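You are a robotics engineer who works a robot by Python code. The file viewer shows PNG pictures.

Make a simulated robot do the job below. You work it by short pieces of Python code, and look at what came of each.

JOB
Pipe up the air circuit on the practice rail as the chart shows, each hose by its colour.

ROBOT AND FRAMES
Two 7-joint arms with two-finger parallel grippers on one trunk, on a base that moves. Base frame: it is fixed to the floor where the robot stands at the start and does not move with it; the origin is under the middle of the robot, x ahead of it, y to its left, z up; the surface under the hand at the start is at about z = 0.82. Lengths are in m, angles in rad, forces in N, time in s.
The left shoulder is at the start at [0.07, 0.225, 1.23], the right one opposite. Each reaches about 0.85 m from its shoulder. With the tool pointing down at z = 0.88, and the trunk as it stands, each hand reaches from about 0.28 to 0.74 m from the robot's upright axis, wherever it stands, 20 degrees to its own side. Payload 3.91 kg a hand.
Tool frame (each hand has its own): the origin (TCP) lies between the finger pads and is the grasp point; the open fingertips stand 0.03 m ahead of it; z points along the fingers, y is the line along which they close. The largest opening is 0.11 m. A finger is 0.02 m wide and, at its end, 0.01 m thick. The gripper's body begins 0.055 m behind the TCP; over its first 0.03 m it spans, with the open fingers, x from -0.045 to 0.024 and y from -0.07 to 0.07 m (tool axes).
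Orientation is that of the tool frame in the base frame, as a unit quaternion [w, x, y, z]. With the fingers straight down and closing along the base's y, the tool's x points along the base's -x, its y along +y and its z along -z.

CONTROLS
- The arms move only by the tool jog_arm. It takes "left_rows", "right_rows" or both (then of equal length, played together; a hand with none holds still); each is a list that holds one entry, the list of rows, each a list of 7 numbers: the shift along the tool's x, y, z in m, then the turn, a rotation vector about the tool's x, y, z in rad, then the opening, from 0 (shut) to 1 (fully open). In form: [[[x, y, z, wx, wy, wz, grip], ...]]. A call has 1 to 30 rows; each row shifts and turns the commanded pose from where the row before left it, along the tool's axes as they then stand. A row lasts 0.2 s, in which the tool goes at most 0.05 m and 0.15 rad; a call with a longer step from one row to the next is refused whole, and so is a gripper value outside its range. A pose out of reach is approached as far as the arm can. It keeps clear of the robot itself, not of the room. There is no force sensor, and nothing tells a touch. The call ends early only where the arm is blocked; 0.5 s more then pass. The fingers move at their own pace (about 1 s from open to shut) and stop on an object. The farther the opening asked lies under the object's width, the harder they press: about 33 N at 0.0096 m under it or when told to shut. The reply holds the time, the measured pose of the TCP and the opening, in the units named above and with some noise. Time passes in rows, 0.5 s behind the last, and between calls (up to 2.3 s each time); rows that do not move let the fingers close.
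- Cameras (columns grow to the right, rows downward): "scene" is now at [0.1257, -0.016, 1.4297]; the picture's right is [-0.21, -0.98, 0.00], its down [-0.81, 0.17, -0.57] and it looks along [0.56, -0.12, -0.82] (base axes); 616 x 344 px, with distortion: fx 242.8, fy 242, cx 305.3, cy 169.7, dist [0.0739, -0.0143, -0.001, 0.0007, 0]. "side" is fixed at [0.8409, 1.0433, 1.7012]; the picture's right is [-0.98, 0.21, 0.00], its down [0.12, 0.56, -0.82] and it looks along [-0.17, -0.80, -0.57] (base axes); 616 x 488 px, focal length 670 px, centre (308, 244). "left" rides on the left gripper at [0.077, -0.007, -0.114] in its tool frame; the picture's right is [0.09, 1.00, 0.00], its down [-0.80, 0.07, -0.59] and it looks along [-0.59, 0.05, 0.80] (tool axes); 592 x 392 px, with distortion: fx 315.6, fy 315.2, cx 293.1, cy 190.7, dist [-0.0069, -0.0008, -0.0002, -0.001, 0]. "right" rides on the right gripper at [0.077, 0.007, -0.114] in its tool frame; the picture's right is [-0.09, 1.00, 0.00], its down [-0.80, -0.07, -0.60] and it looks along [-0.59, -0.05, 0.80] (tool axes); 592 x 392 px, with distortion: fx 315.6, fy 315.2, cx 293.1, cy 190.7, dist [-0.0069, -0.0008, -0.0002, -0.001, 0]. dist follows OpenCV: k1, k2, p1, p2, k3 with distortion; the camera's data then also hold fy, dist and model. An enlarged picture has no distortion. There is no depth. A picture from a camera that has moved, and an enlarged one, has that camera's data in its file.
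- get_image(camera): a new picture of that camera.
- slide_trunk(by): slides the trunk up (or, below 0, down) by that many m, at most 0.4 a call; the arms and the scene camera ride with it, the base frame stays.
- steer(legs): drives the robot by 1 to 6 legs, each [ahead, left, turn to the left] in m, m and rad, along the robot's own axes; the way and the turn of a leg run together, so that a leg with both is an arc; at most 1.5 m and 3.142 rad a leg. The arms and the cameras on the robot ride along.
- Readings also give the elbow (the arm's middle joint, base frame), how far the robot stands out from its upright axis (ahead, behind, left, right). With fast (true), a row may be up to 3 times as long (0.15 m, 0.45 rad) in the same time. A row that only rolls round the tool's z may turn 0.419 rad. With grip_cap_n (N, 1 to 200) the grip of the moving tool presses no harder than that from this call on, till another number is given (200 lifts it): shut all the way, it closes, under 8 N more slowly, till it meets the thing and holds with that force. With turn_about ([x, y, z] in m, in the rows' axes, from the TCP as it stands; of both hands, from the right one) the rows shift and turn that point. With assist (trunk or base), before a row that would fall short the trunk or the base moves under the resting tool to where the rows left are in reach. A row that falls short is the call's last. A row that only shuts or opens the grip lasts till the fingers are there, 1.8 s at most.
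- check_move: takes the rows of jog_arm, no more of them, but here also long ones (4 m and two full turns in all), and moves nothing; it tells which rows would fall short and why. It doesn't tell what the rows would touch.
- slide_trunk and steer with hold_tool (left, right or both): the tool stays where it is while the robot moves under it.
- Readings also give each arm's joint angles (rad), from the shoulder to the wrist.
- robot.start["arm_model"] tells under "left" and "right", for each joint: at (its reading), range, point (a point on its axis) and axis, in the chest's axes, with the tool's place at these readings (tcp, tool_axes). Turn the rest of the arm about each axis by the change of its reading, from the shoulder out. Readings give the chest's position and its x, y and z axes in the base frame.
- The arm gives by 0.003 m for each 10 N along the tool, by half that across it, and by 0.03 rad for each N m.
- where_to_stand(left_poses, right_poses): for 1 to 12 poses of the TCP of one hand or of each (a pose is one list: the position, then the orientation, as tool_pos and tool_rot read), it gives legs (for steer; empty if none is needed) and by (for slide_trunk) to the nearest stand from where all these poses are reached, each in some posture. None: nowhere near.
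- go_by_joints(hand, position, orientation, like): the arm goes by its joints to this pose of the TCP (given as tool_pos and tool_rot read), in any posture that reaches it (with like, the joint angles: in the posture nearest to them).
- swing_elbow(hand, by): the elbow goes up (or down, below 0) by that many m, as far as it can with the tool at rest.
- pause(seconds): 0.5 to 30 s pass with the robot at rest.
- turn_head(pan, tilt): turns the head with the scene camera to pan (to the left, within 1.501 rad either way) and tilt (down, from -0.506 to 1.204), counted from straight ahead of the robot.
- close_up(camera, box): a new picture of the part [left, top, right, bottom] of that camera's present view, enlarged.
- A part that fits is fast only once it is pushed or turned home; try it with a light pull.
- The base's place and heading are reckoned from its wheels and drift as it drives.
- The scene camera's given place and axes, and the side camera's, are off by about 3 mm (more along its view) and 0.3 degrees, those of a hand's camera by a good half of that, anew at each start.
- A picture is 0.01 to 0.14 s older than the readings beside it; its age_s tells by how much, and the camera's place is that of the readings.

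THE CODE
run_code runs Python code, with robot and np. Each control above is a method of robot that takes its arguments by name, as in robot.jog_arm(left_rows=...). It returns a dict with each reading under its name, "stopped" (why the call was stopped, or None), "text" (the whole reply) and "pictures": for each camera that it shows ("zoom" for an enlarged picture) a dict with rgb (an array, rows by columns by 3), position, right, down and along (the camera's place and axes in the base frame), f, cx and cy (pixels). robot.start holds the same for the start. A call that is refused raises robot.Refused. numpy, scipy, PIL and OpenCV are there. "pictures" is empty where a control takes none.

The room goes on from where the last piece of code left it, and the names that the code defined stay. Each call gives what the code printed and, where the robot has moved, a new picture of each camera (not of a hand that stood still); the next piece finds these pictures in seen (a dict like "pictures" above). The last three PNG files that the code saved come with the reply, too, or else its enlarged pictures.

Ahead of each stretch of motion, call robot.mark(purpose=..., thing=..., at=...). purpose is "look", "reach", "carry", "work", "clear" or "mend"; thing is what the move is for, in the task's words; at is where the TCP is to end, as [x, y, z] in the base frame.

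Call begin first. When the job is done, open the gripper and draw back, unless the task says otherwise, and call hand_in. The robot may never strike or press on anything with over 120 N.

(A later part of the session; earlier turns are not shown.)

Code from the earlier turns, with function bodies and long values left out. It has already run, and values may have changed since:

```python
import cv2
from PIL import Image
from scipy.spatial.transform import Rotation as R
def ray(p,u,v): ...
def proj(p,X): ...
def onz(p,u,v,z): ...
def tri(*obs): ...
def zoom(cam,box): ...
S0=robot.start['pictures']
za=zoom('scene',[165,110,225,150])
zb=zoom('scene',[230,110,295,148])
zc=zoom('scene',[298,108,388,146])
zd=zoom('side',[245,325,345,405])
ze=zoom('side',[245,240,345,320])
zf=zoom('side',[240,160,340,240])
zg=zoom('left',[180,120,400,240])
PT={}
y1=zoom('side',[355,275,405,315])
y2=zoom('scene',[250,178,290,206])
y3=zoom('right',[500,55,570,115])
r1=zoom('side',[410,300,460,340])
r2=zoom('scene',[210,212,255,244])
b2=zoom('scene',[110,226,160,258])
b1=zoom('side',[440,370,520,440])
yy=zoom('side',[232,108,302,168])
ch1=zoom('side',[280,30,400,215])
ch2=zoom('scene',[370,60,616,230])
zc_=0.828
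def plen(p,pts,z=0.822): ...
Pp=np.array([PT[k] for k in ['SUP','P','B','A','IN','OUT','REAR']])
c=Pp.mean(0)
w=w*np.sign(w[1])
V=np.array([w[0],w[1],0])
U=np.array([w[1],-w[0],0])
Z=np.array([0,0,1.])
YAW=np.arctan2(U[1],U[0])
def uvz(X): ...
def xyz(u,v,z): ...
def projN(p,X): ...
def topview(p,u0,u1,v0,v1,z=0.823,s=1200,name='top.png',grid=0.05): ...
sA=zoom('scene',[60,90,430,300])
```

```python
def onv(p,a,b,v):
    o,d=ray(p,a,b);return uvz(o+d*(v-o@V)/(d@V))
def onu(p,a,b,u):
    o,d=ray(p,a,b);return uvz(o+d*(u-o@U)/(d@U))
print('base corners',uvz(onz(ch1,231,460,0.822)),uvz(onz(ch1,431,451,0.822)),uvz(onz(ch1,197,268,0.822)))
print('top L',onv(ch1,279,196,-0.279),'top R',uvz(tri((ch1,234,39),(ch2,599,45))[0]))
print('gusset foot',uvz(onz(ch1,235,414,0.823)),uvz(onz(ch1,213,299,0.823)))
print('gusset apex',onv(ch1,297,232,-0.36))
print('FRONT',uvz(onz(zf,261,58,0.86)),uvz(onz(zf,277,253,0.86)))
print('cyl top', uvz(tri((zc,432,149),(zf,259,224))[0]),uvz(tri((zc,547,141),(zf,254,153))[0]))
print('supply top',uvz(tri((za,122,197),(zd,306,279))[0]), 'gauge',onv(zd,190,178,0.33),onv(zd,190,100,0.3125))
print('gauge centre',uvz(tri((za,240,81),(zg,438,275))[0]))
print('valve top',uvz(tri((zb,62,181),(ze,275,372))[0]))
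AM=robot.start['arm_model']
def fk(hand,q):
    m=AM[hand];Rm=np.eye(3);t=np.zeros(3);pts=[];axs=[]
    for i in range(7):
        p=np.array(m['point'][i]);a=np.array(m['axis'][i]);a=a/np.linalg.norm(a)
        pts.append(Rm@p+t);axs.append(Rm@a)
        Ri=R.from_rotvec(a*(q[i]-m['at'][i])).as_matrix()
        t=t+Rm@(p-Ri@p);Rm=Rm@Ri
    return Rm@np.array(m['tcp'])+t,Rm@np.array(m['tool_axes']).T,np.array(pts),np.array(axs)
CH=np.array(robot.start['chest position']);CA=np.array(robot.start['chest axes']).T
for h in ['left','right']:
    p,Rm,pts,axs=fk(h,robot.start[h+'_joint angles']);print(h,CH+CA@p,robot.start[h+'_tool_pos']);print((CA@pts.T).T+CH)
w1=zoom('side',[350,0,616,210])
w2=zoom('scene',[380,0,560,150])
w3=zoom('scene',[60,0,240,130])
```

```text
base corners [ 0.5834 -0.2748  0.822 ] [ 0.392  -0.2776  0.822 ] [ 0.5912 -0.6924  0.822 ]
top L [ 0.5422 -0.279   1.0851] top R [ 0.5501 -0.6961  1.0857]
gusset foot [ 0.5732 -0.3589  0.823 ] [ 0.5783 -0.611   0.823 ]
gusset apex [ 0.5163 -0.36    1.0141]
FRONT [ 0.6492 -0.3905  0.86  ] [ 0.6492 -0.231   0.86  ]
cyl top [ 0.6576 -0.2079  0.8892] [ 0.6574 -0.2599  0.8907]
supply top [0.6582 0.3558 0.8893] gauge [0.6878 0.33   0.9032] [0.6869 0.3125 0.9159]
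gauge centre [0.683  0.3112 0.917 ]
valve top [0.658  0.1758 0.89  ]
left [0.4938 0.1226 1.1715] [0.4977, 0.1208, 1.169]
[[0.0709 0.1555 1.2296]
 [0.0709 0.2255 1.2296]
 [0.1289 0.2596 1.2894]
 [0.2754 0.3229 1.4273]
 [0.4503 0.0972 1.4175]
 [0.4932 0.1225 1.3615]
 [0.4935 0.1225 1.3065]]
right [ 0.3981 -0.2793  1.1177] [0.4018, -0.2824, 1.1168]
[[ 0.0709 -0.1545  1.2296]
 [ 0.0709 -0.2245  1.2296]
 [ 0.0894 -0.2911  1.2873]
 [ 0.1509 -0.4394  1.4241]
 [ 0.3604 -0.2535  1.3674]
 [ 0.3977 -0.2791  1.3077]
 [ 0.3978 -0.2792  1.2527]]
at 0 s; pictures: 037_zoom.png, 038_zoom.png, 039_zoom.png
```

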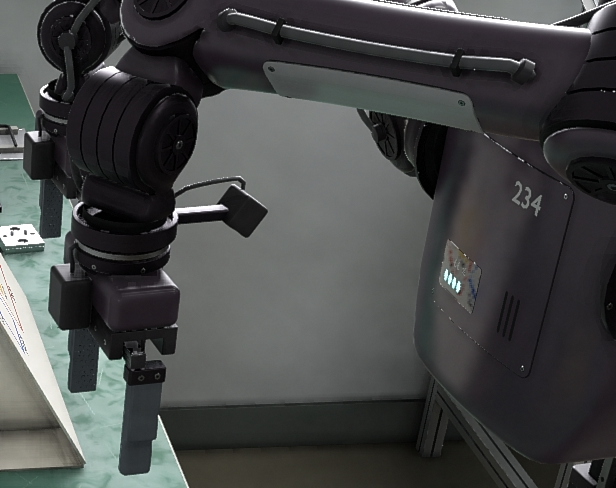

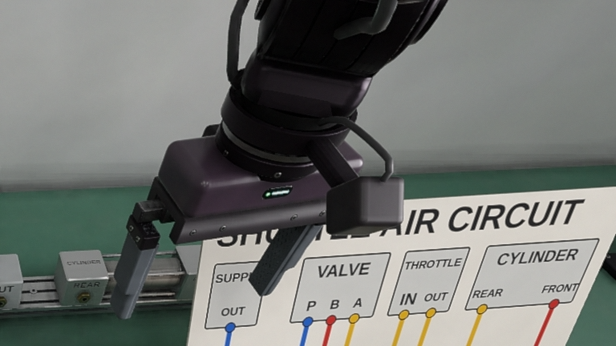

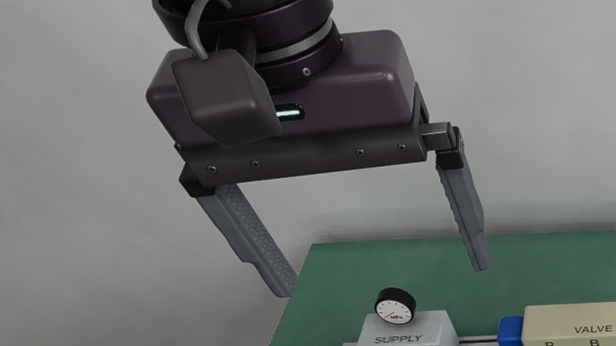

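```python
R0=np.diag([-1.,1,-1]);D=np.radians
def rot(yaw,pitch=0,roll=0):
    # yaw: way the plug's tip points, counted from the rail's inward normal
    return (R.from_rotvec([0,0,YAW+yaw])*R.from_rotvec([roll,0,0])*R.from_rotvec([0,pitch,0])).as_matrix()@R0
GZ=0.0245
def pose(s):
    # s = u,v,z of the grip point (GZ ahead of the TCP), yaw,pitch,roll, opening in m
    Rm=rot(*s[3:6]);return xyz(*s[:3])-GZ*Rm[:,2],Rm
def q2R(q):return R.from_quat([q[1],q[2],q[3],q[0]]).as_matrix()
def R2q(Rm):q=R.from_matrix(Rm).as_quat();return [q[3],q[0],q[1],q[2]]
def state_of(p,Rm,gap,yaw0=0):
    M=R.from_rotvec([0,0,-YAW]).as_matrix()@Rm@R0
    a=R.from_matrix(M).as_euler('ZXY')
    yaw=a[0]+2*np.pi*np.round((yaw0-a[0])/(2*np.pi))
    return np.r_[uvz(np.array(p)+GZ*Rm[:,2]),yaw,a[2],a[1],gap]
CMD={h:state_of(robot.start[h+'_tool_pos'],R0,0.11) for h in['left','right']}
LAST=dict(robot.start)
def dense(keys,blend=0.5,n=60):
    K=[np.array(k,float) for k in keys];out=[K[0]]
    bl=blend if np.ndim(blend) else [blend]*len(K)
    cur=K[0]
    for i in range(1,len(K)-1):
        b=bl[i];a=K[i]+(K[i-1]-K[i])*b;c=K[i]+(K[i+1]-K[i])*b
        out+=[cur+(a-cur)*t for t in np.linspace(0,1,n)[1:]]
        out+=[(1-t)**2*a+2*t*(1-t)*K[i]+t*t*c for t in np.linspace(0,1,n)[1:]];cur=c
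    out+=[cur+(K[-1]-cur)*t for t in np.linspace(0,1,n)[1:]]
    return np.array(out)
def plan(s0,keys,v=0.04,w=0.135,blend=0.5,ease=(2,3),nrows=None):
    S=dense([s0]+list(keys),blend);Ps=[pose(s) for s in S]
    dp=np.array([np.linalg.norm(Ps[i+1][0]-Ps[i][0]) for i in range(len(S)-1)])
    dr=np.linalg.norm(np.diff(S[:,3:6],axis=0),axis=1)
    c=np.r_[0,np.cumsum(np.maximum(np.maximum(dp/v,dr/w),1e-9))]
    n=max(1,int(np.ceil(c[-1])))
    def wts(n):return np.array([min(1,(i+1)/(ease[0]+1),(n-i)/(ease[1]+1)) for i in range(n)])
    while wts(n).sum()<c[-1] or c[-1]*wts(n).max()/wts(n).sum()>1:n+=1
    if nrows:n=max(n,nrows)
    t=np.cumsum(wts(n));t=t/t[-1]*c[-1]
    return np.array([np.interp(t,c,S[:,j]) for j in range(7)]).T
def torows(s0,S):
    p,Rm=pose(s0);rows=[]
    for s in S:
        p2,R2=pose(s)
        rows.append([float(x) for x in np.r_[Rm.T@(p2-p),R.from_matrix(Rm.T@R2).as_rotvec(),np.clip(s[6]/0.11,0,1)]]);p,Rm=p2,R2
    return rows
def meas(h,r=None):
    r=r or LAST
    return state_of(r[h+'_tool_pos'],q2R(r[h+'_tool_rot']),r[h+'_finger_gap'],CMD[h][3])
def fmt(s):return '[u %.4f v %.4f z %.4f yaw %.1f pitch %.1f roll %.1f gap %.4f]'%(s[0],s[1],s[2],*np.degrees(s[3:6]),s[6])
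def report(r,hs):
    for h in hs:
        print(h,'cmd',fmt(CMD[h]),'\n   meas',fmt(meas(h,r)),'q',r[h+'_joint angles'],'elbow',uvz(r[h+'_elbow']))
    print('t',r['time_s'],'stopped',r['stopped'],'chest',r['chest position'])
def play(paths,**kw):
    global LAST
    n=max(len(S) for S in paths.values())
    paths={h:np.vstack([S]+[S[-1:]]*(n-len(S))) for h,S in paths.items()}
    for i in range(0,n,30):
        a={h+'_rows':[torows(CMD[h],S[i:i+30])] for h,S in paths.items()}
        r=robot.jog_arm(**a,**kw);LAST=r
        for h,S in paths.items():CMD[h]=S[i:i+30][-1].copy()
        if r['stopped']:print(r['text']);break
    report(r,paths);return r
def check(h,S,s0=None):
    r=robot.check_move(**{h+'_rows':[torows(CMD[h] if s0 is None else s0,S)]});print(r['text']);return r
def mark(purpose,thing,s):robot.mark(purpose=purpose,thing=thing,at=[float(x) for x in pose(s)[0]])
def plug(tip,tail):
    a,b=uvz(tip),uvz(tail);d=a-b;d[2]=0;d/=np.linalg.norm(d)
    return (a+b)/2+d*0.0005,np.arctan2(d[1],d[0])
PL={'BR':plug([0.3871,0.3361,0.826],[0.4295,0.3337,0.8256]),'BL':plug([0.3884,0.3749,0.8258],[0.4309,0.3731,0.826]),
'Yf':plug([0.507,0.0467,0.8266],[0.4998,0.004,0.8261]),'Yn':plug([0.4683,0.0536,0.8264],[0.4608,0.0106,0.8259]),
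'R1':plug([0.4109,0.1515,0.8261],[0.4179,0.109,0.8255]),'R2':plug([0.372,0.1442,0.826],[0.379,0.1018,0.8252])}
for k,(c_,y_) in PL.items():print(k,c_,np.degrees(y_))
PO={k:uvz(PT[k]) for k in PT};PO['FRONT']=np.array([0.6505,-0.3935,0.8596])
print(fmt(CMD['left']),fmt(CMD['right']))
S=[[.42,.33,1.0,D(-90),0,0,.03],[.36,.389,.90,D(-175),D(-6),0,.03],[.36,.389,.826,D(-175),D(-6),0,.03],[.45,.33,.9,D(-90),D(-6),0,.03],[.60,.3125,.87,0,D(-6),0,.03],[.637,.3125,.86,0,D(-6),0,.03],[.60,.3125,.93,0,D(-6),0,.03],[.45,.38,.93,D(-90),D(-6),0,.03],[.36,.427,.826,D(-175),D(-6),0,.03],[.45,.25,.9,D(-90),D(-6),0,.03],[.637,.147,.86,0,D(-6),0,.03]]
check('left',np.array(S))
S=[[.499,.095,.9,D(88),D(-6),0,.03],[.499,.095,.826,D(88),D(-6),0,.03],[.6,-.062,.9,0,D(-6),0,.03],[.637,-.062,.86,0,D(-6),0,.03],[.459,.095,.826,D(88),D(-6),0,.03],[.637,.047,.86,0,D(-6),0,.03],[.395,.185,.826,D(107),D(-6),0,.03],[.637,.097,.86,0,D(-6),0,.03],[.357,.174,.826,D(107),D(-6),0,.03]]
check('right',np.array(S))
```

```text
BR [0.3585 0.3873 0.8258] -175.42424308246316
BL [0.3545 0.4262 0.8259] -174.60973817649239
Yf [0.4953 0.0941 0.8263] 88.24437321614114
Yn [0.4559 0.0955 0.8261] 87.9215365439036
R1 [0.3927 0.1859 0.8258] 107.1684364637322
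R2 [0.3551 0.1734 0.8256] 107.19010423453027
[u 0.4767 v 0.1874 z 1.1445 yaw 7.8 pitch 0.0 roll 0.0 gap 0.1100] [u 0.4365 v -0.2251 z 1.0923 yaw 7.8 pitch 0.0 roll 0.0 gap 0.1100]
every row is in reach
right hand would fall short: row 1, 2, 3, 4, 5, 6, 7, 8, 9 (row 1: joint 1, 2 at its end (1 is at the shoulder); short by 0.167 m and 0.611 rad; another posture of the arm reaches the last pose; with assist the robot looks for a place from which the rows are in reach)
at 0 s; pictures: scene, side
```

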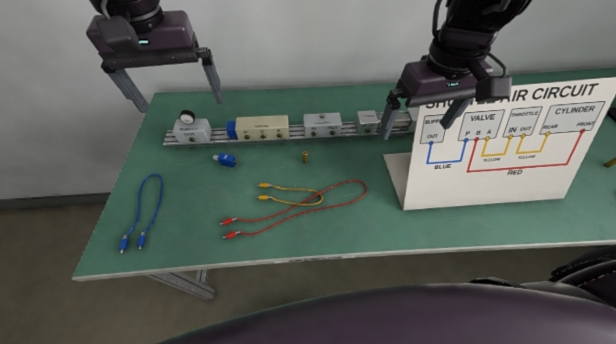

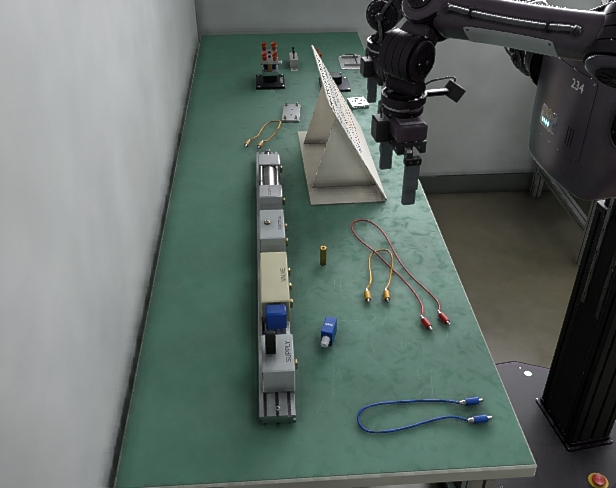

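```python
def fkfast(hand,q):
    m=AM[hand];Rm=np.eye(3);t=np.zeros(3);pts=np.zeros((7,3));axs=np.zeros((7,3))
    for i in range(7):
        p=_P[hand][i];a=_A[hand][i];K=_K[hand][i];th=q[i]-m['at'][i]
        pts[i]=Rm@p+t;axs[i]=Rm@a
        Ri=np.eye(3)+np.sin(th)*K+(1-np.cos(th))*_K2[hand][i]
        t=t+Rm@(p-Ri@p);Rm=Rm@Ri
    return Rm@_T[hand]+t,Rm@_TA[hand],pts,axs
_P={h:np.array(AM[h]['point']) for h in AM};_A={h:np.array(AM[h]['axis'])/np.linalg.norm(AM[h]['axis'],axis=1)[:,None] for h in AM}
sk=lambda a:np.array([[0,-a[2],a[1]],[a[2],0,-a[0]],[-a[1],a[0],0]])
_K={h:[sk(a) for a in _A[h]] for h in AM};_K2={h:[k@k for k in _K[h]] for h in AM}
_T={h:np.array(AM[h]['tcp']) for h in AM};_TA={h:R.from_matrix(np.array(AM[h]['tool_axes']).T).as_matrix() for h in AM}
RG={h:np.array(AM[h]['range']) for h in AM}
def chest(bu=0,bv=0,bh=None,dz=0):
    # base place in rail axes, heading in the base frame
    bh=0 if bh is None else bh
    Rz=R.from_rotvec([0,0,bh]).as_matrix()
    return xyz(bu,bv,0)+Rz@np.array([0.009,-0.0005,1.2284+dz]),Rz@R.from_matrix(CA).as_matrix()
def ik(hand,s,q0,ch,it=60,mid=0.0):
    p,Rm=pose(s);c,A=ch;p=A.T@(p-c);Rm=A.T@Rm
    q=np.array(q0,float);lo,hi=RG[hand].T
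    for k in range(it):
        pp,RR,pts,axs=fkfast(hand,q)
        e=np.r_[p-pp,0.3*R.from_matrix(Rm@RR.T).as_rotvec()]
        if np.linalg.norm(e)<2e-4 and (mid==0 or k>15):break
        J=np.vstack([np.cross(axs,pp-pts).T,0.3*axs.T])
        Wt=np.ones(7)
        for _ in range(3):
            Jw=J*Wt;dq=Wt*(Jw.T@np.linalg.solve(Jw@Jw.T+1e-4*np.eye(6),e))
            bad=((q+dq>hi)&(dq>0))|((q+dq<lo)&(dq<0))
            if not (bad&(Wt>0.5)).any():break
            Wt[bad]=0.02
        if mid:
            g=-(np.exp((q-hi)/0.2)-np.exp((lo-q)/0.2));N=np.eye(7)-np.linalg.pinv(J)@J
            dq=dq+mid*N@g*(k<it-10)
        m=np.abs(dq).max()
        if m>0.3:dq*=0.3/m
        q=np.clip(q+dq,lo,hi)
    pp,RR,pts,axs=fkfast(hand,q)
    err=np.linalg.norm(np.r_[p-pp,0.3*R.from_matrix(Rm@RR.T).as_rotvec()])
    W=(A@pts.T).T+c
    return q,err,np.array([uvz(w_) for w_ in W])
def margin(hand,q):lo,hi=RG[hand].T;return np.minimum(q-lo,hi-q).min()
rng=np.random.default_rng(0)
def allik(hand,s,ch,n=40):
    out=[];lo,hi=RG[hand].T
    for i in range(n):
        q,e,W=ik(hand,s,lo+(hi-lo)*rng.random(7),ch,mid=0.3)
        if e<1e-3 and not any(np.abs(q-o[0]).max()<0.3 for o in out):out.append((q,W))
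    return sorted(out,key=lambda o:-margin(hand,o[0]))
for name,s in dict(Yf=[.495,.094,.826,D(88),D(-6),0,.03],R1=[.393,.186,.826,D(107),D(-6),0,.03],B=[.637,.097,.86,0,D(-6),0,.03],IN=[.637,-.062,.86,0,D(-6),0,.03]).items():
    for h in ['right','left']:
        print(name,h)
        for q,W in allik(h,s,chest(),25)[:5]:print('  ',np.round(q,2),'m %.2f'%margin(h,q),'elbow',np.round(W[3],2))
```

```text
Yf right
   [ 1.76  0.01 -2.28  1.39 -0.79  0.3   1.63] m 0.29 elbow [ 0.4  -0.16  1.27]
   [ 1.44  0.15 -1.78  1.28 -1.22 -0.03  1.31] m 0.25 elbow [ 0.4  -0.2   1.19]
   [ 0.35 -0.2  -0.51  1.45  0.37 -1.8  -1.21] m 0.20 elbow [ 0.21 -0.13  0.96]
   [ 0.31 -0.24 -0.4   1.47 -0.02 -1.79 -0.93] m 0.16 elbow [ 0.2  -0.12  0.96]
   [ 0.32 -0.31 -0.24  1.44 -0.53 -1.81 -0.56] m 0.09 elbow [ 0.2  -0.1   0.96]
Yf left
   [ 1.76 -0.03 -2.29  1.36 -0.99  0.29 -1.91] m 0.28 elbow [0.34 0.25 1.27]
   [ 1.55  0.09 -1.95  1.28 -1.29  0.03 -2.11] m 0.17 elbow [0.34 0.28 1.21]
   [ 0.36 -0.14 -0.43  1.48 -0.25 -1.9   2.09] m 0.11 elbow [0.17 0.2  0.96]
   [ 0.41 -0.06 -0.63  1.47  0.29 -1.9   1.72] m 0.11 elbow [0.18 0.22 0.96]
   [ 0.48 -0.02 -0.77  1.43  0.67 -1.93  1.46] m 0.08 elbow [0.2  0.23 0.97]
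R1 right
   [ 1.5  -0.13 -1.88  1.32 -1.16  0.03  1.31] m 0.27 elbow [ 0.39 -0.11  1.2 ]
   [ 0.26 -0.29 -0.76  1.48  0.27 -1.8  -1.19] m 0.12 elbow [ 0.18 -0.1   0.96]
   [ 0.21 -0.34 -0.6   1.48 -0.28 -1.8  -0.8 ] m 0.06 elbow [ 0.16 -0.09  0.96]
R1 left
   [ 1.72  0.44 -2.15  1.85 -1.14 -0.01 -1.61] m 0.32 elbow [0.3  0.38 1.26]
   [ 0.02  0.05 -0.34  1.94 -0.09 -1.99  2.15] m 0.02 elbow [0.07 0.25 0.93]
   [ 0.08  0.18 -0.5   1.93  0.28 -2.    1.95] m 0.01 elbow [0.08 0.28 0.93]
B right
   [ 0.91 -0.24 -0.25  0.73 -0.69 -1.57  1.17] m 0.16 elbow [ 0.33 -0.1   1.06]
   [ 0.82 -0.26 -0.3   0.85 -0.21 -1.62  0.74] m 0.14 elbow [ 0.31 -0.1   1.05]
   [ 0.81 -0.29 -0.36  0.85  0.23 -1.61  0.36] m 0.11 elbow [ 0.31 -0.09  1.05]
   [ 1.54 -0.32 -2.33  0.42 -1.11  0.57  2.63] m 0.08 elbow [ 0.37 -0.07  1.21]
   [ 0.84 -0.33 -0.38  0.79  0.55 -1.59  0.09] m 0.07 elbow [ 0.31 -0.08  1.06]
B left
   [ 0.97 -0.19 -0.23  0.65 -1.02 -1.49  1.17] m 0.21 elbow [0.3  0.21 1.08]
   [ 1.58 -0.19 -2.21  0.58 -1.1   0.45  2.35] m 0.21 elbow [0.34 0.2  1.22]
   [ 1.21 -0.15 -0.62  0.37 -1.28 -1.05  1.54] m 0.19 elbow [0.33 0.21 1.14]
   [ 0.77 -0.25 -0.3   0.93  0.07 -1.63  0.18] m 0.15 elbow [0.27 0.18 1.03]
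   [ 1.44 -0.25 -1.7   0.26 -1.33  0.02  1.96] m 0.14 elbow [0.34 0.18 1.19]
IN right
   [ 1.77  0.23 -2.32  1.15 -0.94  0.36  2.71] m 0.25 elbow [ 0.4  -0.23  1.27]
   [ 0.58 -0.07 -0.12  1.28 -0.09 -1.76  0.37] m 0.24 elbow [ 0.28 -0.17  0.99]
   [ 0.62 -0.03 -0.31  1.23  0.59 -1.77 -0.16] m 0.23 elbow [ 0.29 -0.17  1.  ]
   [ 0.68 -0.12  0.12  1.13 -0.99 -1.79  1.07] m 0.22 elbow [ 0.3  -0.15  1.01]
   [ 1.43  0.34 -1.6   0.98 -1.36 -0.14  2.33] m 0.11 elbow [ 0.4  -0.25  1.19]
IN left
at 0 s; pictures: none, as the robot has not moved
```

```python
T1=dict(Yf=[.495,.094,.826,D(88),D(-6),0,.03],Yn=[.456,.095,.826,D(88),D(-6),0,.03],R1=[.393,.186,.826,D(107),D(-6),0,.03],R2=[.355,.173,.826,D(107),D(-6),0,.03],B=[.637,.097,.86,0,D(-6),0,.03],A=[.637,.047,.86,0,D(-6),0,.03],IN=[.637,-.062,.86,0,D(-6),0,.03])
qa=np.array(robot.start['right_joint angles']);qb=np.array([1.76,0.01,-2.28,1.39,-0.79,0.3,1.63])
def score(q0,ch,T,hand='right'):
    o={}
    for k,s in T.items():
        q,e,W=ik(hand,s,q0,ch,mid=0.3,it=50);o[k]=(margin(hand,q) if e<1e-3 else -e,q,W)
    return o
for q0,nm in[(qa,'now'),(qb,'other')]:
  for bu,bv,bh in[(0,0,0),(.05,0,0),(.05,.1,0),(.08,.15,0),(.05,0,.3),(.05,.1,.3),(.08,.05,.5)]:
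    for dz in([-0.15,-0.25,-0.33] if nm=='now' else [0,-0.1]):
        o=score(q0,chest(bu,bv,bh,dz),T1);print(nm,bu,bv,bh,dz,' '.join('%s %.2f'%(k,v[0]) for k,v in o.items()))
```

```text
now 0 0 0 -0.15 Yf -0.10 Yn -0.09 R1 -0.16 R2 -0.15 B -0.16 A -0.13 IN -0.06
now 0 0 0 -0.25 Yf -0.10 Yn -0.09 R1 -0.16 R2 -0.14 B -0.16 A -0.13 IN -0.07
now 0 0 0 -0.33 Yf -0.11 Yn -0.10 R1 -0.16 R2 -0.14 B -0.17 A -0.14 IN -0.08
now 0.05 0 0 -0.15 Yf -0.09 Yn -0.09 R1 -0.16 R2 -0.15 B -0.14 A -0.11 IN -0.04
now 0.05 0 0 -0.25 Yf -0.09 Yn -0.09 R1 -0.15 R2 -0.14 B -0.14 A -0.11 IN -0.05
now 0.05 0 0 -0.33 Yf -0.10 Yn -0.09 R1 -0.15 R2 -0.14 B -0.15 A -0.12 IN -0.06
now 0.05 0.1 0 -0.15 Yf -0.02 Yn -0.02 R1 -0.08 R2 -0.08 B -0.07 A -0.04 IN 0.03
now 0.05 0.1 0 -0.25 Yf -0.02 Yn -0.00 R1 -0.07 R2 -0.06 B -0.08 A -0.05 IN 0.00
now 0.05 0.1 0 -0.33 Yf -0.03 Yn -0.02 R1 -0.07 R2 -0.06 B -0.09 A -0.07 IN -0.03
now 0.08 0.15 0 -0.15 Yf 0.05 Yn 0.06 R1 -0.05 R2 -0.04 B -0.03 A 0.00 IN 0.17
now 0.08 0.15 0 -0.25 Yf 0.06 Yn 0.10 R1 -0.04 R2 -0.03 B -0.04 A -0.02 IN 0.09
now 0.08 0.15 0 -0.33 Yf 0.02 Yn 0.06 R1 -0.03 R2 -0.02 B -0.06 A -0.03 IN 0.00
now 0.05 0 0.3 -0.15 Yf 0.00 Yn 0.00 R1 -0.07 R2 -0.07 B -0.03 A 0.00 IN 0.14
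now 0.05 0 0.3 -0.25 Yf 0.00 Yn 0.00 R1 -0.07 R2 -0.07 B -0.04 A -0.01 IN 0.13
now 0.05 0 0.3 -0.33 Yf 0.00 Yn 0.00 R1 -0.07 R2 -0.06 B -0.06 A -0.03 IN 0.00
now 0.05 0.1 0.3 -0.15 Yf 0.24 Yn 0.16 R1 0.00 R2 0.00 B 0.07 A 0.13 IN 0.34
now 0.05 0.1 0.3 -0.25 Yf 0.22 Yn 0.18 R1 0.01 R2 0.02 B 0.03 A 0.12 IN 0.22
now 0.05 0.1 0.3 -0.33 Yf 0.15 Yn 0.18 R1 0.00 R2 0.03 B -0.02 A 0.00 IN 0.07
now 0.08 0.05 0.5 -0.15 Yf 0.12 Yn 0.02 R1 0.00 R2 -0.00 B -0.02 A 0.00 IN 0.19
now 0.08 0.05 0.5 -0.25 Yf 0.14 Yn 0.03 R1 0.05 R2 0.04 B -0.01 A 0.01 IN 0.23
now 0.08 0.05 0.5 -0.33 Yf 0.22 Yn 0.15 R1 0.04 R2 0.05 B 0.03 A 0.08 IN 0.10
other 0 0 0 0 Yf 0.47 Yn 0.48 R1 0.23 R2 0.26 B 0.08 A 0.28 IN 0.33
other 0 0 0 -0.1 Yf 0.47 Yn 0.48 R1 0.25 R2 0.29 B 0.14 A 0.23 IN 0.27
other 0.05 0 0 0 Yf 0.48 Yn 0.48 R1 0.22 R2 0.23 B 0.23 A 0.26 IN 0.32
other 0.05 0 0 -0.1 Yf 0.48 Yn 0.49 R1 0.25 R2 0.26 B 0.19 A 0.20 IN 0.26
other 0.05 0.1 0 0 Yf 0.44 Yn 0.44 R1 0.47 R2 0.47 B 0.29 A 0.31 IN 0.36
other 0.05 0.1 0 -0.1 Yf 0.44 Yn 0.46 R1 0.52 R2 0.39 B 0.21 A 0.25 IN 0.27
other 0.08 0.15 0 0 Yf 0.43 Yn 0.42 R1 0.44 R2 0.35 B 0.25 A 0.31 IN 0.36
other 0.08 0.15 0 -0.1 Yf 0.41 Yn 0.28 R1 0.30 R2 0.18 B 0.18 A 0.24 IN 0.24
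other 0.05 0 0.3 0 Yf 0.45 Yn 0.44 R1 0.47 R2 0.48 B 0.12 A 0.13 IN 0.26
other 0.05 0 0.3 -0.1 Yf 0.43 Yn 0.43 R1 0.50 R2 0.47 B 0.04 A 0.06 IN 0.18
other 0.05 0.1 0.3 0 Yf 0.44 Yn 0.37 R1 0.42 R2 0.32 B 0.17 A 0.24 IN 0.30
other 0.05 0.1 0.3 -0.1 Yf 0.33 Yn 0.21 R1 0.27 R2 0.15 B 0.11 A 0.18 IN 0.10
other 0.08 0.05 0.5 0 Yf 0.33 Yn 0.24 R1 0.36 R2 0.27 B 0.02 A 0.09 IN 0.21
other 0.08 0.05 0.5 -0.1 Yf 0.18 Yn 0.07 R1 0.20 R2 0.10 B -0.01 A 0.01 IN -0.03
at 0 s; pictures: none, as the robot has not moved
```

```python
c_,y_=PL['BR'];PIT=D(-6)
def axis(yaw):return np.array([np.cos(yaw),np.sin(yaw),0])
g=c_-0.002*axis(y_)
hov=np.r_[g[0],g[1],0.868,y_,PIT,0,0.03]
S=plan(CMD['left'],[np.r_[g[0]+0.01,g[1]-0.01,0.95,y_+D(25),PIT,0,0.03],hov],w=0.145)
print(len(S));check('left',S)
mark('reach','blue hose, first plug',np.r_[g[:2],0.827,hov[3:]])
r=play({'left':S})
hb=zoom('left',[200,60,400,200])
```

```text
25
every row is in reach
left cmd [u 0.3605 v 0.3874 z 0.8680 yaw -175.4 pitch -6.0 roll 0.0 gap 0.0300] 
   meas [u 0.3572 v 0.3872 z 0.8685 yaw -175.2 pitch -6.1 roll 0.0 gap 0.0295] q [1.96, 1.079, -2.309, 1.874, -1.227, 0.124, -0.89] elbow [0.1509 0.5081 1.274 ]
t 6.5 stopped None chest [0.0034, 0.0011, 1.2283]
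at 6 s; pictures: scene, left, side, 045_zoom.png
```

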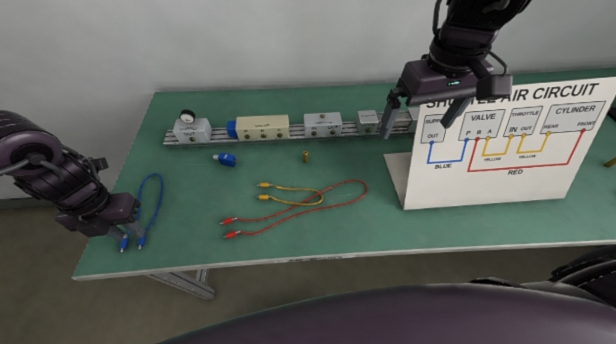

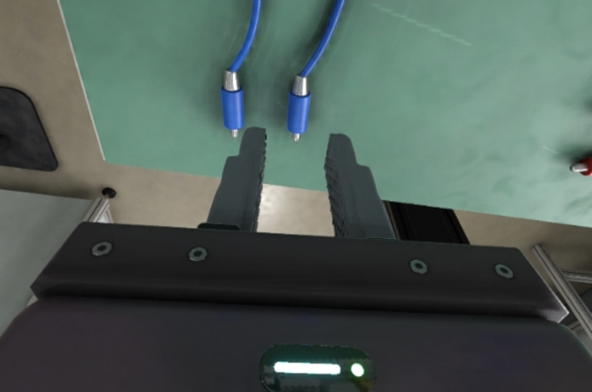

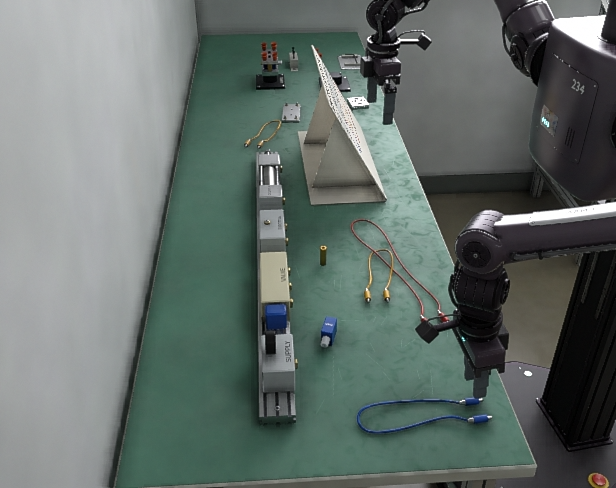

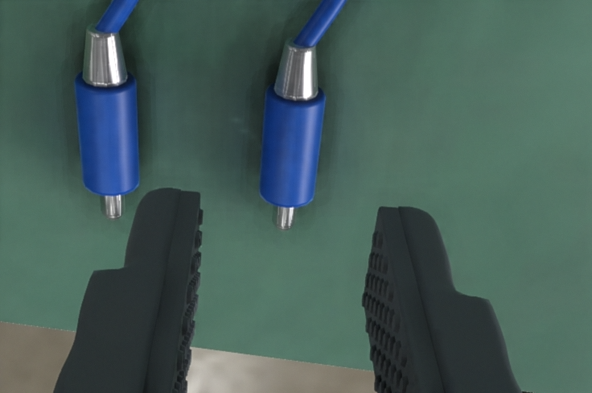

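```python
for i in range(4):
    r=robot.get_image(camera='left');print(r.keys() if i==0 else '',r.get('left_tool_pos'),r.get('left_tool_rot'),r['pictures']['left']['position'],r['pictures']['left']['along'],r.get('time_s'))
print(hb['position'])
print('tip',uvz(onz(hb,284.5,227,0.826)),'tail',uvz(onz(hb,301,46,0.826)))
print('exp',uvz([0.3871,0.3361,0.826]),uvz([0.4295,0.3337,0.8256]))
a=tri((hb,284.5,227),(b1,332,208),(b2,350,248));print(uvz(a[0]),a[1])
a=tri((hb,301,46),(b1,164,229),(b2,390,71));print(uvz(a[0]),a[1])
a=tri((hb,301,46),(b1,164,229));print(uvz(a[0]),a[1])
a=tri((hb,301,46),(b2,390,71));print(uvz(a[0]),a[1])
sf=zoom('side',[450,355,510,425])
```

```text
dict_keys(['stopped', 'text', 'taken', 'pictures']) None None [0.4976 0.3374 0.9985] [-0.6769 -0.0156 -0.736 ] None
 None None [0.4976 0.3374 0.9985] [-0.6769 -0.0156 -0.736 ] None
 None None [0.4976 0.3374 0.9985] [-0.6769 -0.0156 -0.736 ] None
 None None [0.4976 0.3374 0.9985] [-0.6769 -0.0156 -0.736 ] None
[0.4976 0.3374 0.9985]
tip [0.3341 0.3823 0.826 ] tail [0.3768 0.3866 0.826 ]
exp [0.3378 0.3856 0.826 ] [0.3801 0.389  0.8256]
[0.3368 0.3842 0.8272] [0.0023 0.0022 0.0014]
[0.379  0.3879 0.8265] [0.0022 0.0018 0.0014]
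[0.377  0.3864 0.8228] [0.0014 0.0014]
[0.3787 0.3865 0.8298] [0.0006 0.0006]
at 6 s; pictures: 051_zoom.png
```

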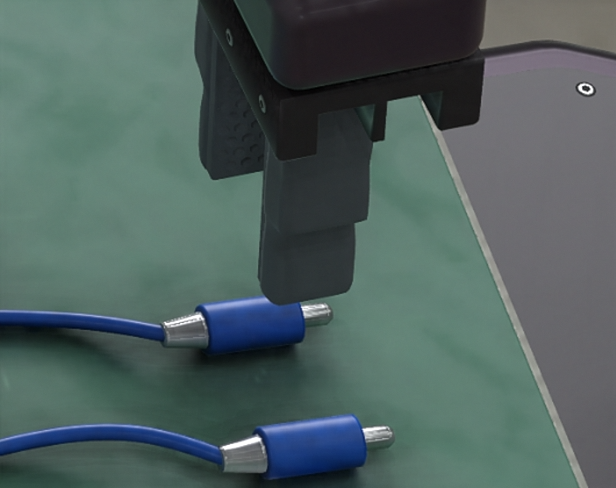

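```python
CAMT={'left':np.array([0.077,-0.007,-0.114]),'right':np.array([0.077,0.007,-0.114])}
def toolpose(h,r=None):
    r=r or LAST;return np.array(r[h+'_tool_pos']),q2R(r[h+'_tool_rot'])
def overlay(p,lines,name,scale=1.5):
    im=cv2.resize(np.ascontiguousarray(p['rgb']),None,fx=scale,fy=scale,interpolation=cv2.INTER_CUBIC)
    for L,col in lines:
        q=np.array([(proj(p,x)+0.5)*scale-0.5 for x in L])
        if len(q)==1:cv2.drawMarker(im,tuple(int(round(a)) for a in q[0]),col,cv2.MARKER_CROSS,12,1)
        else:cv2.polylines(im,[np.round(q*16).astype(np.int32)],False,col,1,cv2.LINE_AA,4)
    Image.fromarray(im).save(name)
def fingerlines(h,r=None):
    r=r or LAST;p,Rm=toolpose(h,r);g=r[h+'_finger_gap']/2;L=[]
    for s in(-1,1):
        for y in (g,g+0.01):
            L.append(([p+Rm@np.array([x,s*y,z]) for x,z in[(0.01,0),(0.01,0.03),(-0.01,0.03),(-0.01,0)]],(255,0,0) if y==g else (255,255,0)))
    return L
hb2=zoom('left',[210,100,390,220])
overlay(hb2,fingerlines('left'),'a.png');overlay(sf,fingerlines('left'),'b.png')
sc=zoom('scene',[100,205,170,260]);overlay(sc,fingerlines('left'),'c.png')
p,Rm=toolpose('left');print(Rm.T@(hb['position']-p),Rm.T@hb['right'],Rm.T@hb['down'],Rm.T@hb['along'])
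print(LAST['robot x, y, heading'],LAST['left_tool_pos'])
```

```text
[ 0.0766 -0.007  -0.1144] [0.0866 0.9963 0.0015] [-0.8003  0.0704 -0.5955] [-0.5934  0.0502  0.8034]
[0.001, -0.0011, -0.002] [0.4091, 0.3349, 0.8929]
at 6 s; pictures: a.png, b.png, c.png
```

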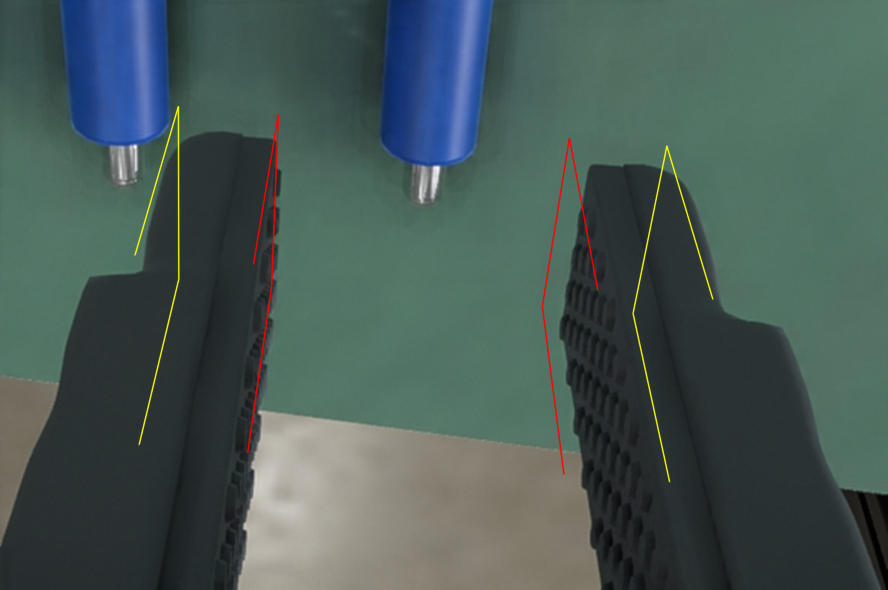

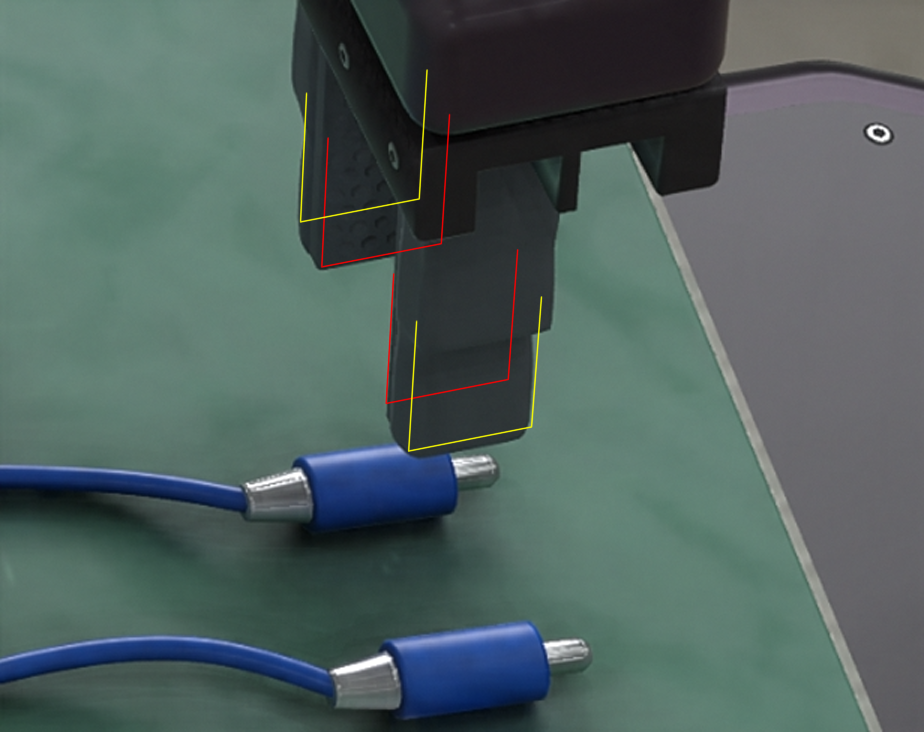

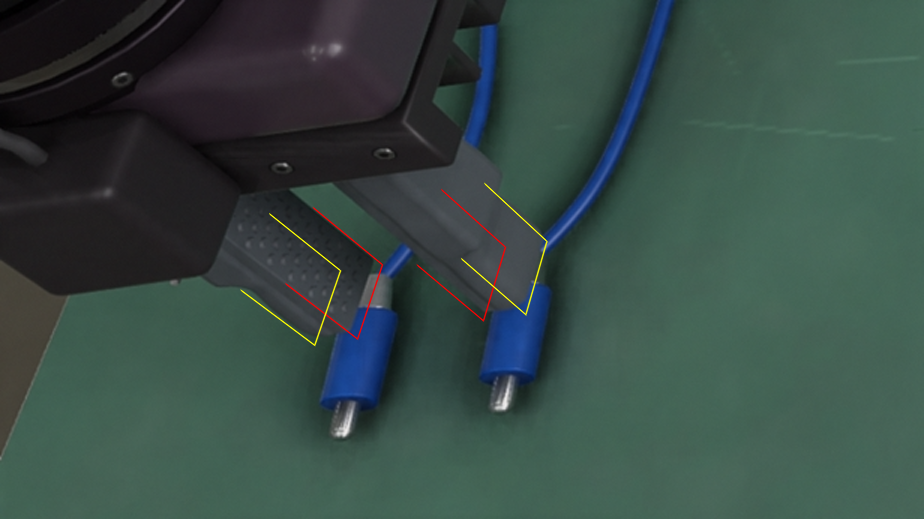

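```python
def off(h):
    d=meas(h)-CMD[h];d[6]=0;return d
def gripto(h,gap,**kw):
    s=CMD[h].copy();s[6]=gap;return play({h:s[None]},**kw)
o=off('left');o[3:]=0
tg=np.r_[0.3600,0.3868,0.8270,y_,PIT,0,0.03]-o
r=play({'left':plan(CMD['left'],[tg],v=0.016,ease=(1,2))})
r=gripto('left',0)
GB=meas('left')
hg=zoom('left',[230,70,370,200])
if 0.009<r['left_finger_gap']<0.015:
    s=CMD['left'].copy()
    end=np.r_[0.615,0.3125,0.8606,0,PIT,0,0]
    keys=[s+np.r_[0.0,-0.005,0.045,D(8),0,0,0],np.r_[0.43,0.31,0.895,D(-85),PIT,0,0],np.r_[0.56,0.3125,0.868,D(-3),PIT,0,0],end]
    S=plan(s,keys,v=0.03,w=0.14)
    mark('carry','blue hose to SUPPLY OUT',end+np.r_[0.02,0,0,0,0,0,0])
    r=play({'left':S})
    h1=zoom('left',[230,70,370,200]);s1=zoom('side',[280,335,340,395]);c1=zoom('scene',[165,115,215,160])
```

```text
left cmd [u 0.3633 v 0.3870 z 0.8265 yaw -175.4 pitch -6.0 roll 0.0 gap 0.0300] 
   meas [u 0.3617 v 0.3900 z 0.8283 yaw -175.2 pitch -6.1 roll 0.0 gap 0.0295] q [1.778, 1.065, -2.215, 1.801, -1.182, 0.058, -0.923] elbow [0.1611 0.5063 1.2479]
t 7.9 stopped None chest [0.0039, -0.0009, 1.2266]
left cmd [u 0.3633 v 0.3870 z 0.8265 yaw -175.4 pitch -6.0 roll 0.0 gap 0.0000] 
   meas [u 0.3607 v 0.3885 z 0.8279 yaw -175.2 pitch -6.2 roll 0.0 gap 0.0110] q [1.777, 1.063, -2.215, 1.799, -1.18, 0.059, -0.923] elbow [0.1594 0.5062 1.2481]
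t 8.8 stopped None chest [0.0038, -0.0009, 1.2267]
left cmd [u 0.6150 v 0.3125 z 0.8606 yaw 0.0 pitch -6.0 roll 0.0 gap 0.0000] 
   meas [u 0.6135 v 0.3135 z 0.8630 yaw 0.0 pitch -6.3 roll -0.0 gap 0.0110] q [1.515, 0.419, -1.785, 0.871, -1.25, 0.075, 1.915] elbow [0.304  0.3726 1.2115]
t 14.9 stopped None chest [0.0056, -0.0006, 1.2314]
at 15 s; pictures: scene, left, side, 058_zoom.png, 059_zoom.png, 060_zoom.png
```

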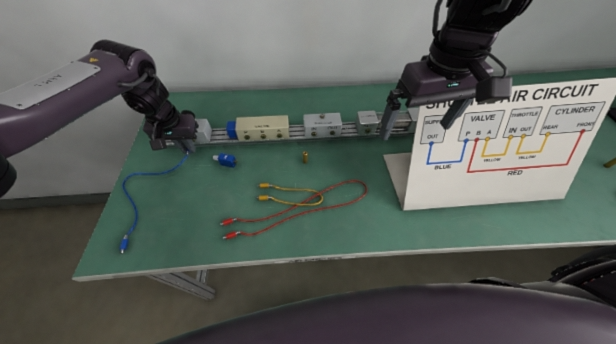

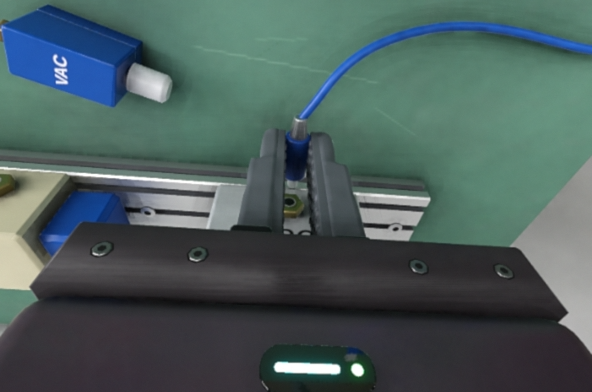

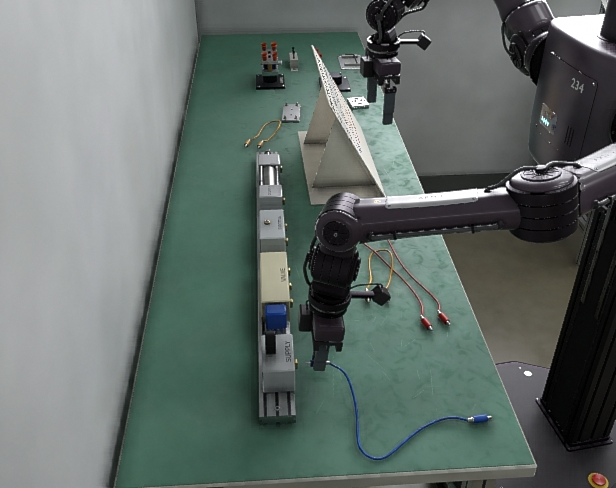

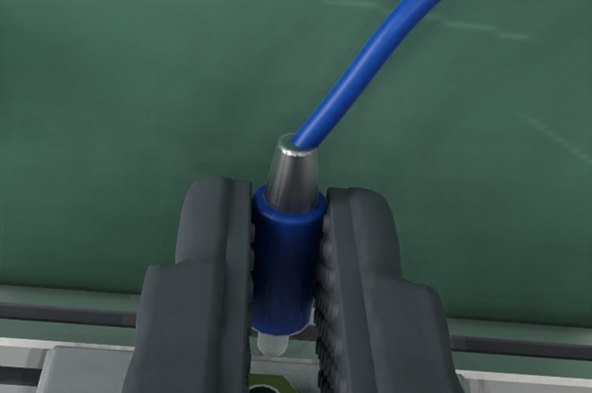

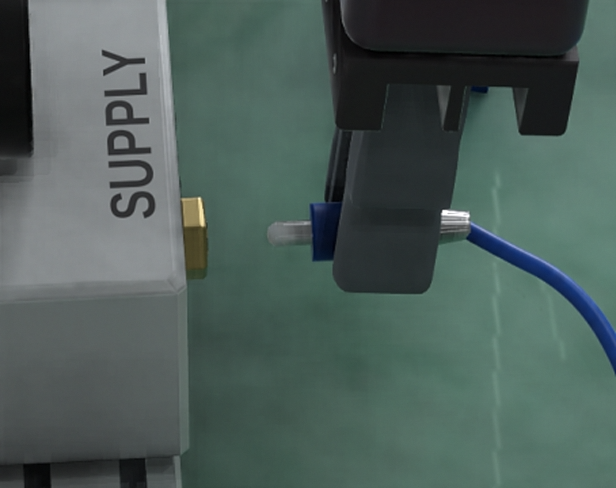

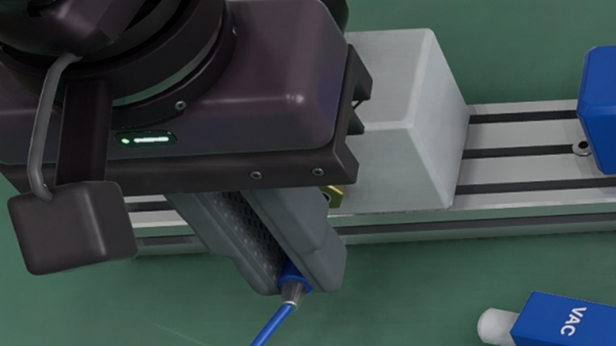

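```python
h1=zoom('left',[250,155,340,225]);s1=zoom('side',[290,345,335,381])
def big(p,name,scale=2,gamma=0.7):
    im=cv2.resize(np.ascontiguousarray(p['rgb']),None,fx=scale,fy=scale,interpolation=cv2.INTER_CUBIC)
    Image.fromarray((255*(im/255.)**gamma).astype(np.uint8)).save(name)
big(h1,'a.png');big(s1,'b.png');print(h1['f'],s1['f'],h1['rgb'].shape,s1['rgb'].shape)
```

```text
1767.2 9087.4 (393, 592, 3) (488, 616, 3)
at 15 s; pictures: a.png, b.png
```

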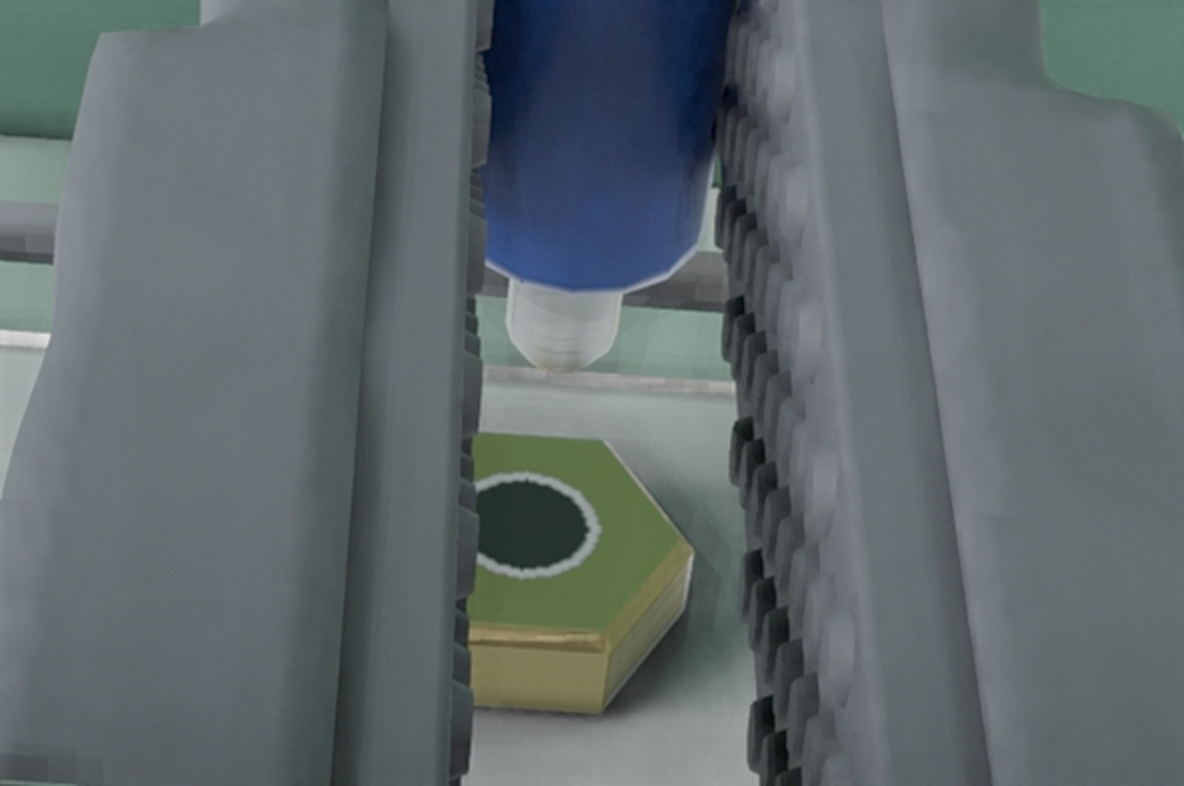

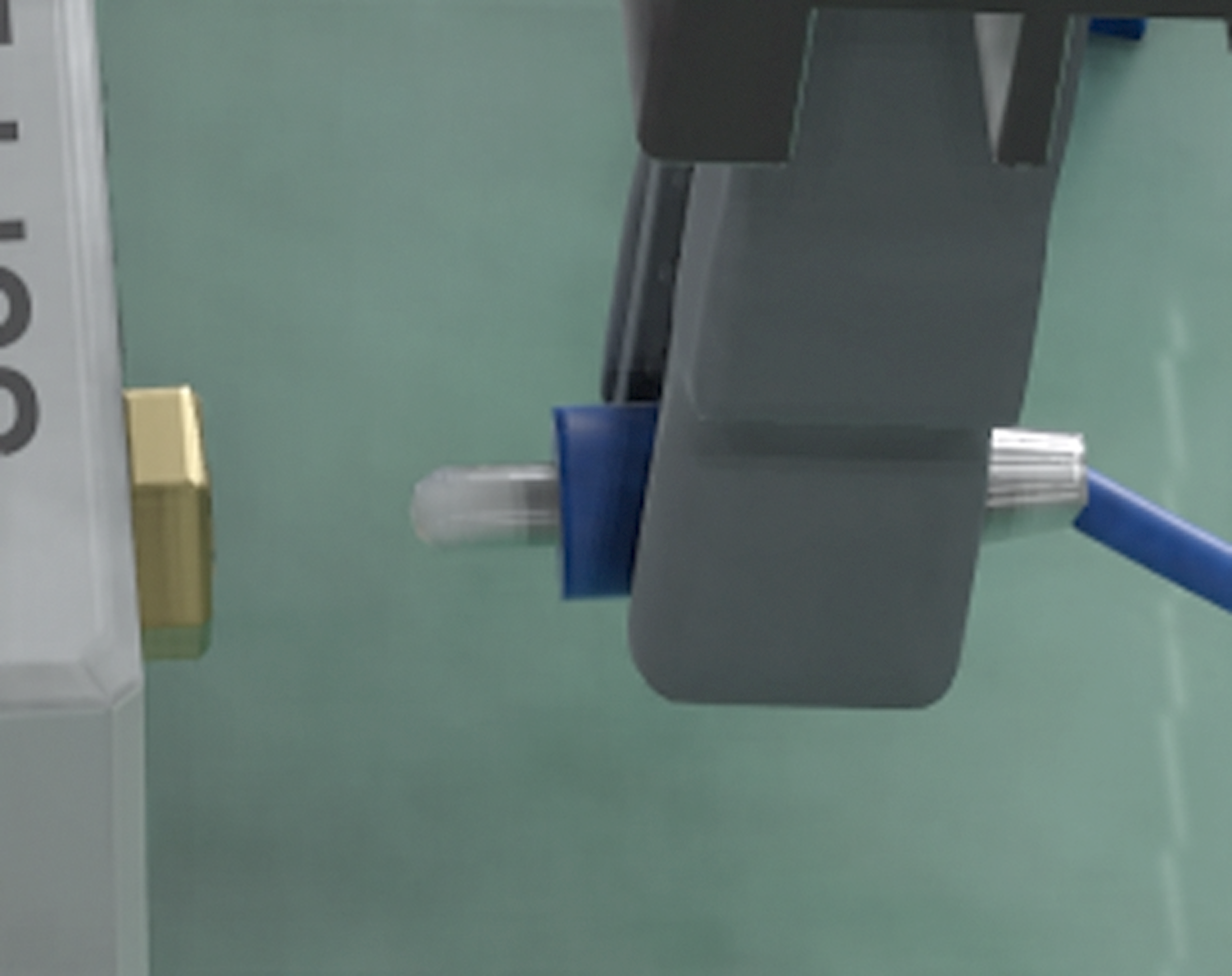

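```python
def B2(p,a,b,sc=2):return (p,(a+0.5)/sc-0.5,(b+0.5)/sc-0.5)
t_,e1=tri(B2(h1,562,320),B2(s1,452,506));p_,e2=tri(B2(h1,524,525),B2(s1,211,523))
print(uvz(t_),e1,uvz(p_),e2,'port-tip',uvz(p_-t_)*1000)
k_,e3=tri(B2(s1,1087,482),(hg,299,150)) if False else (None,None)
h2=zoom('left',[250,100,340,170]);big(h2,'a.png')
print('tip dia',112/2/h1['f']*np.dot(t_-h1['position'],h1['along']),'hole dia',128/2/h1['f']*np.dot(p_-h1['position'],h1['along']))
print('side: body front',onv(*B2(s1,560,503),uvz(t_)[1]),'tail',onv(*B2(s1,1087,482),uvz(t_)[1]),'tip end',onv(*B2(s1,412,508),uvz(t_)[1]))
```

```text
[0.6347 0.3146 0.8614] [0.0004 0.0004] [0.6501 0.3139 0.8602] [0.0004 0.0004] port-tip [15.4315 -0.6781 -1.1945]
tip dia 0.005458338853226923 hole dia 0.006646199904586317
side: body front [0.628  0.3146 0.8616] tail [0.594  0.3146 0.861 ] tip end [0.6375 0.3146 0.8618]
at 15 s; pictures: a.png
```

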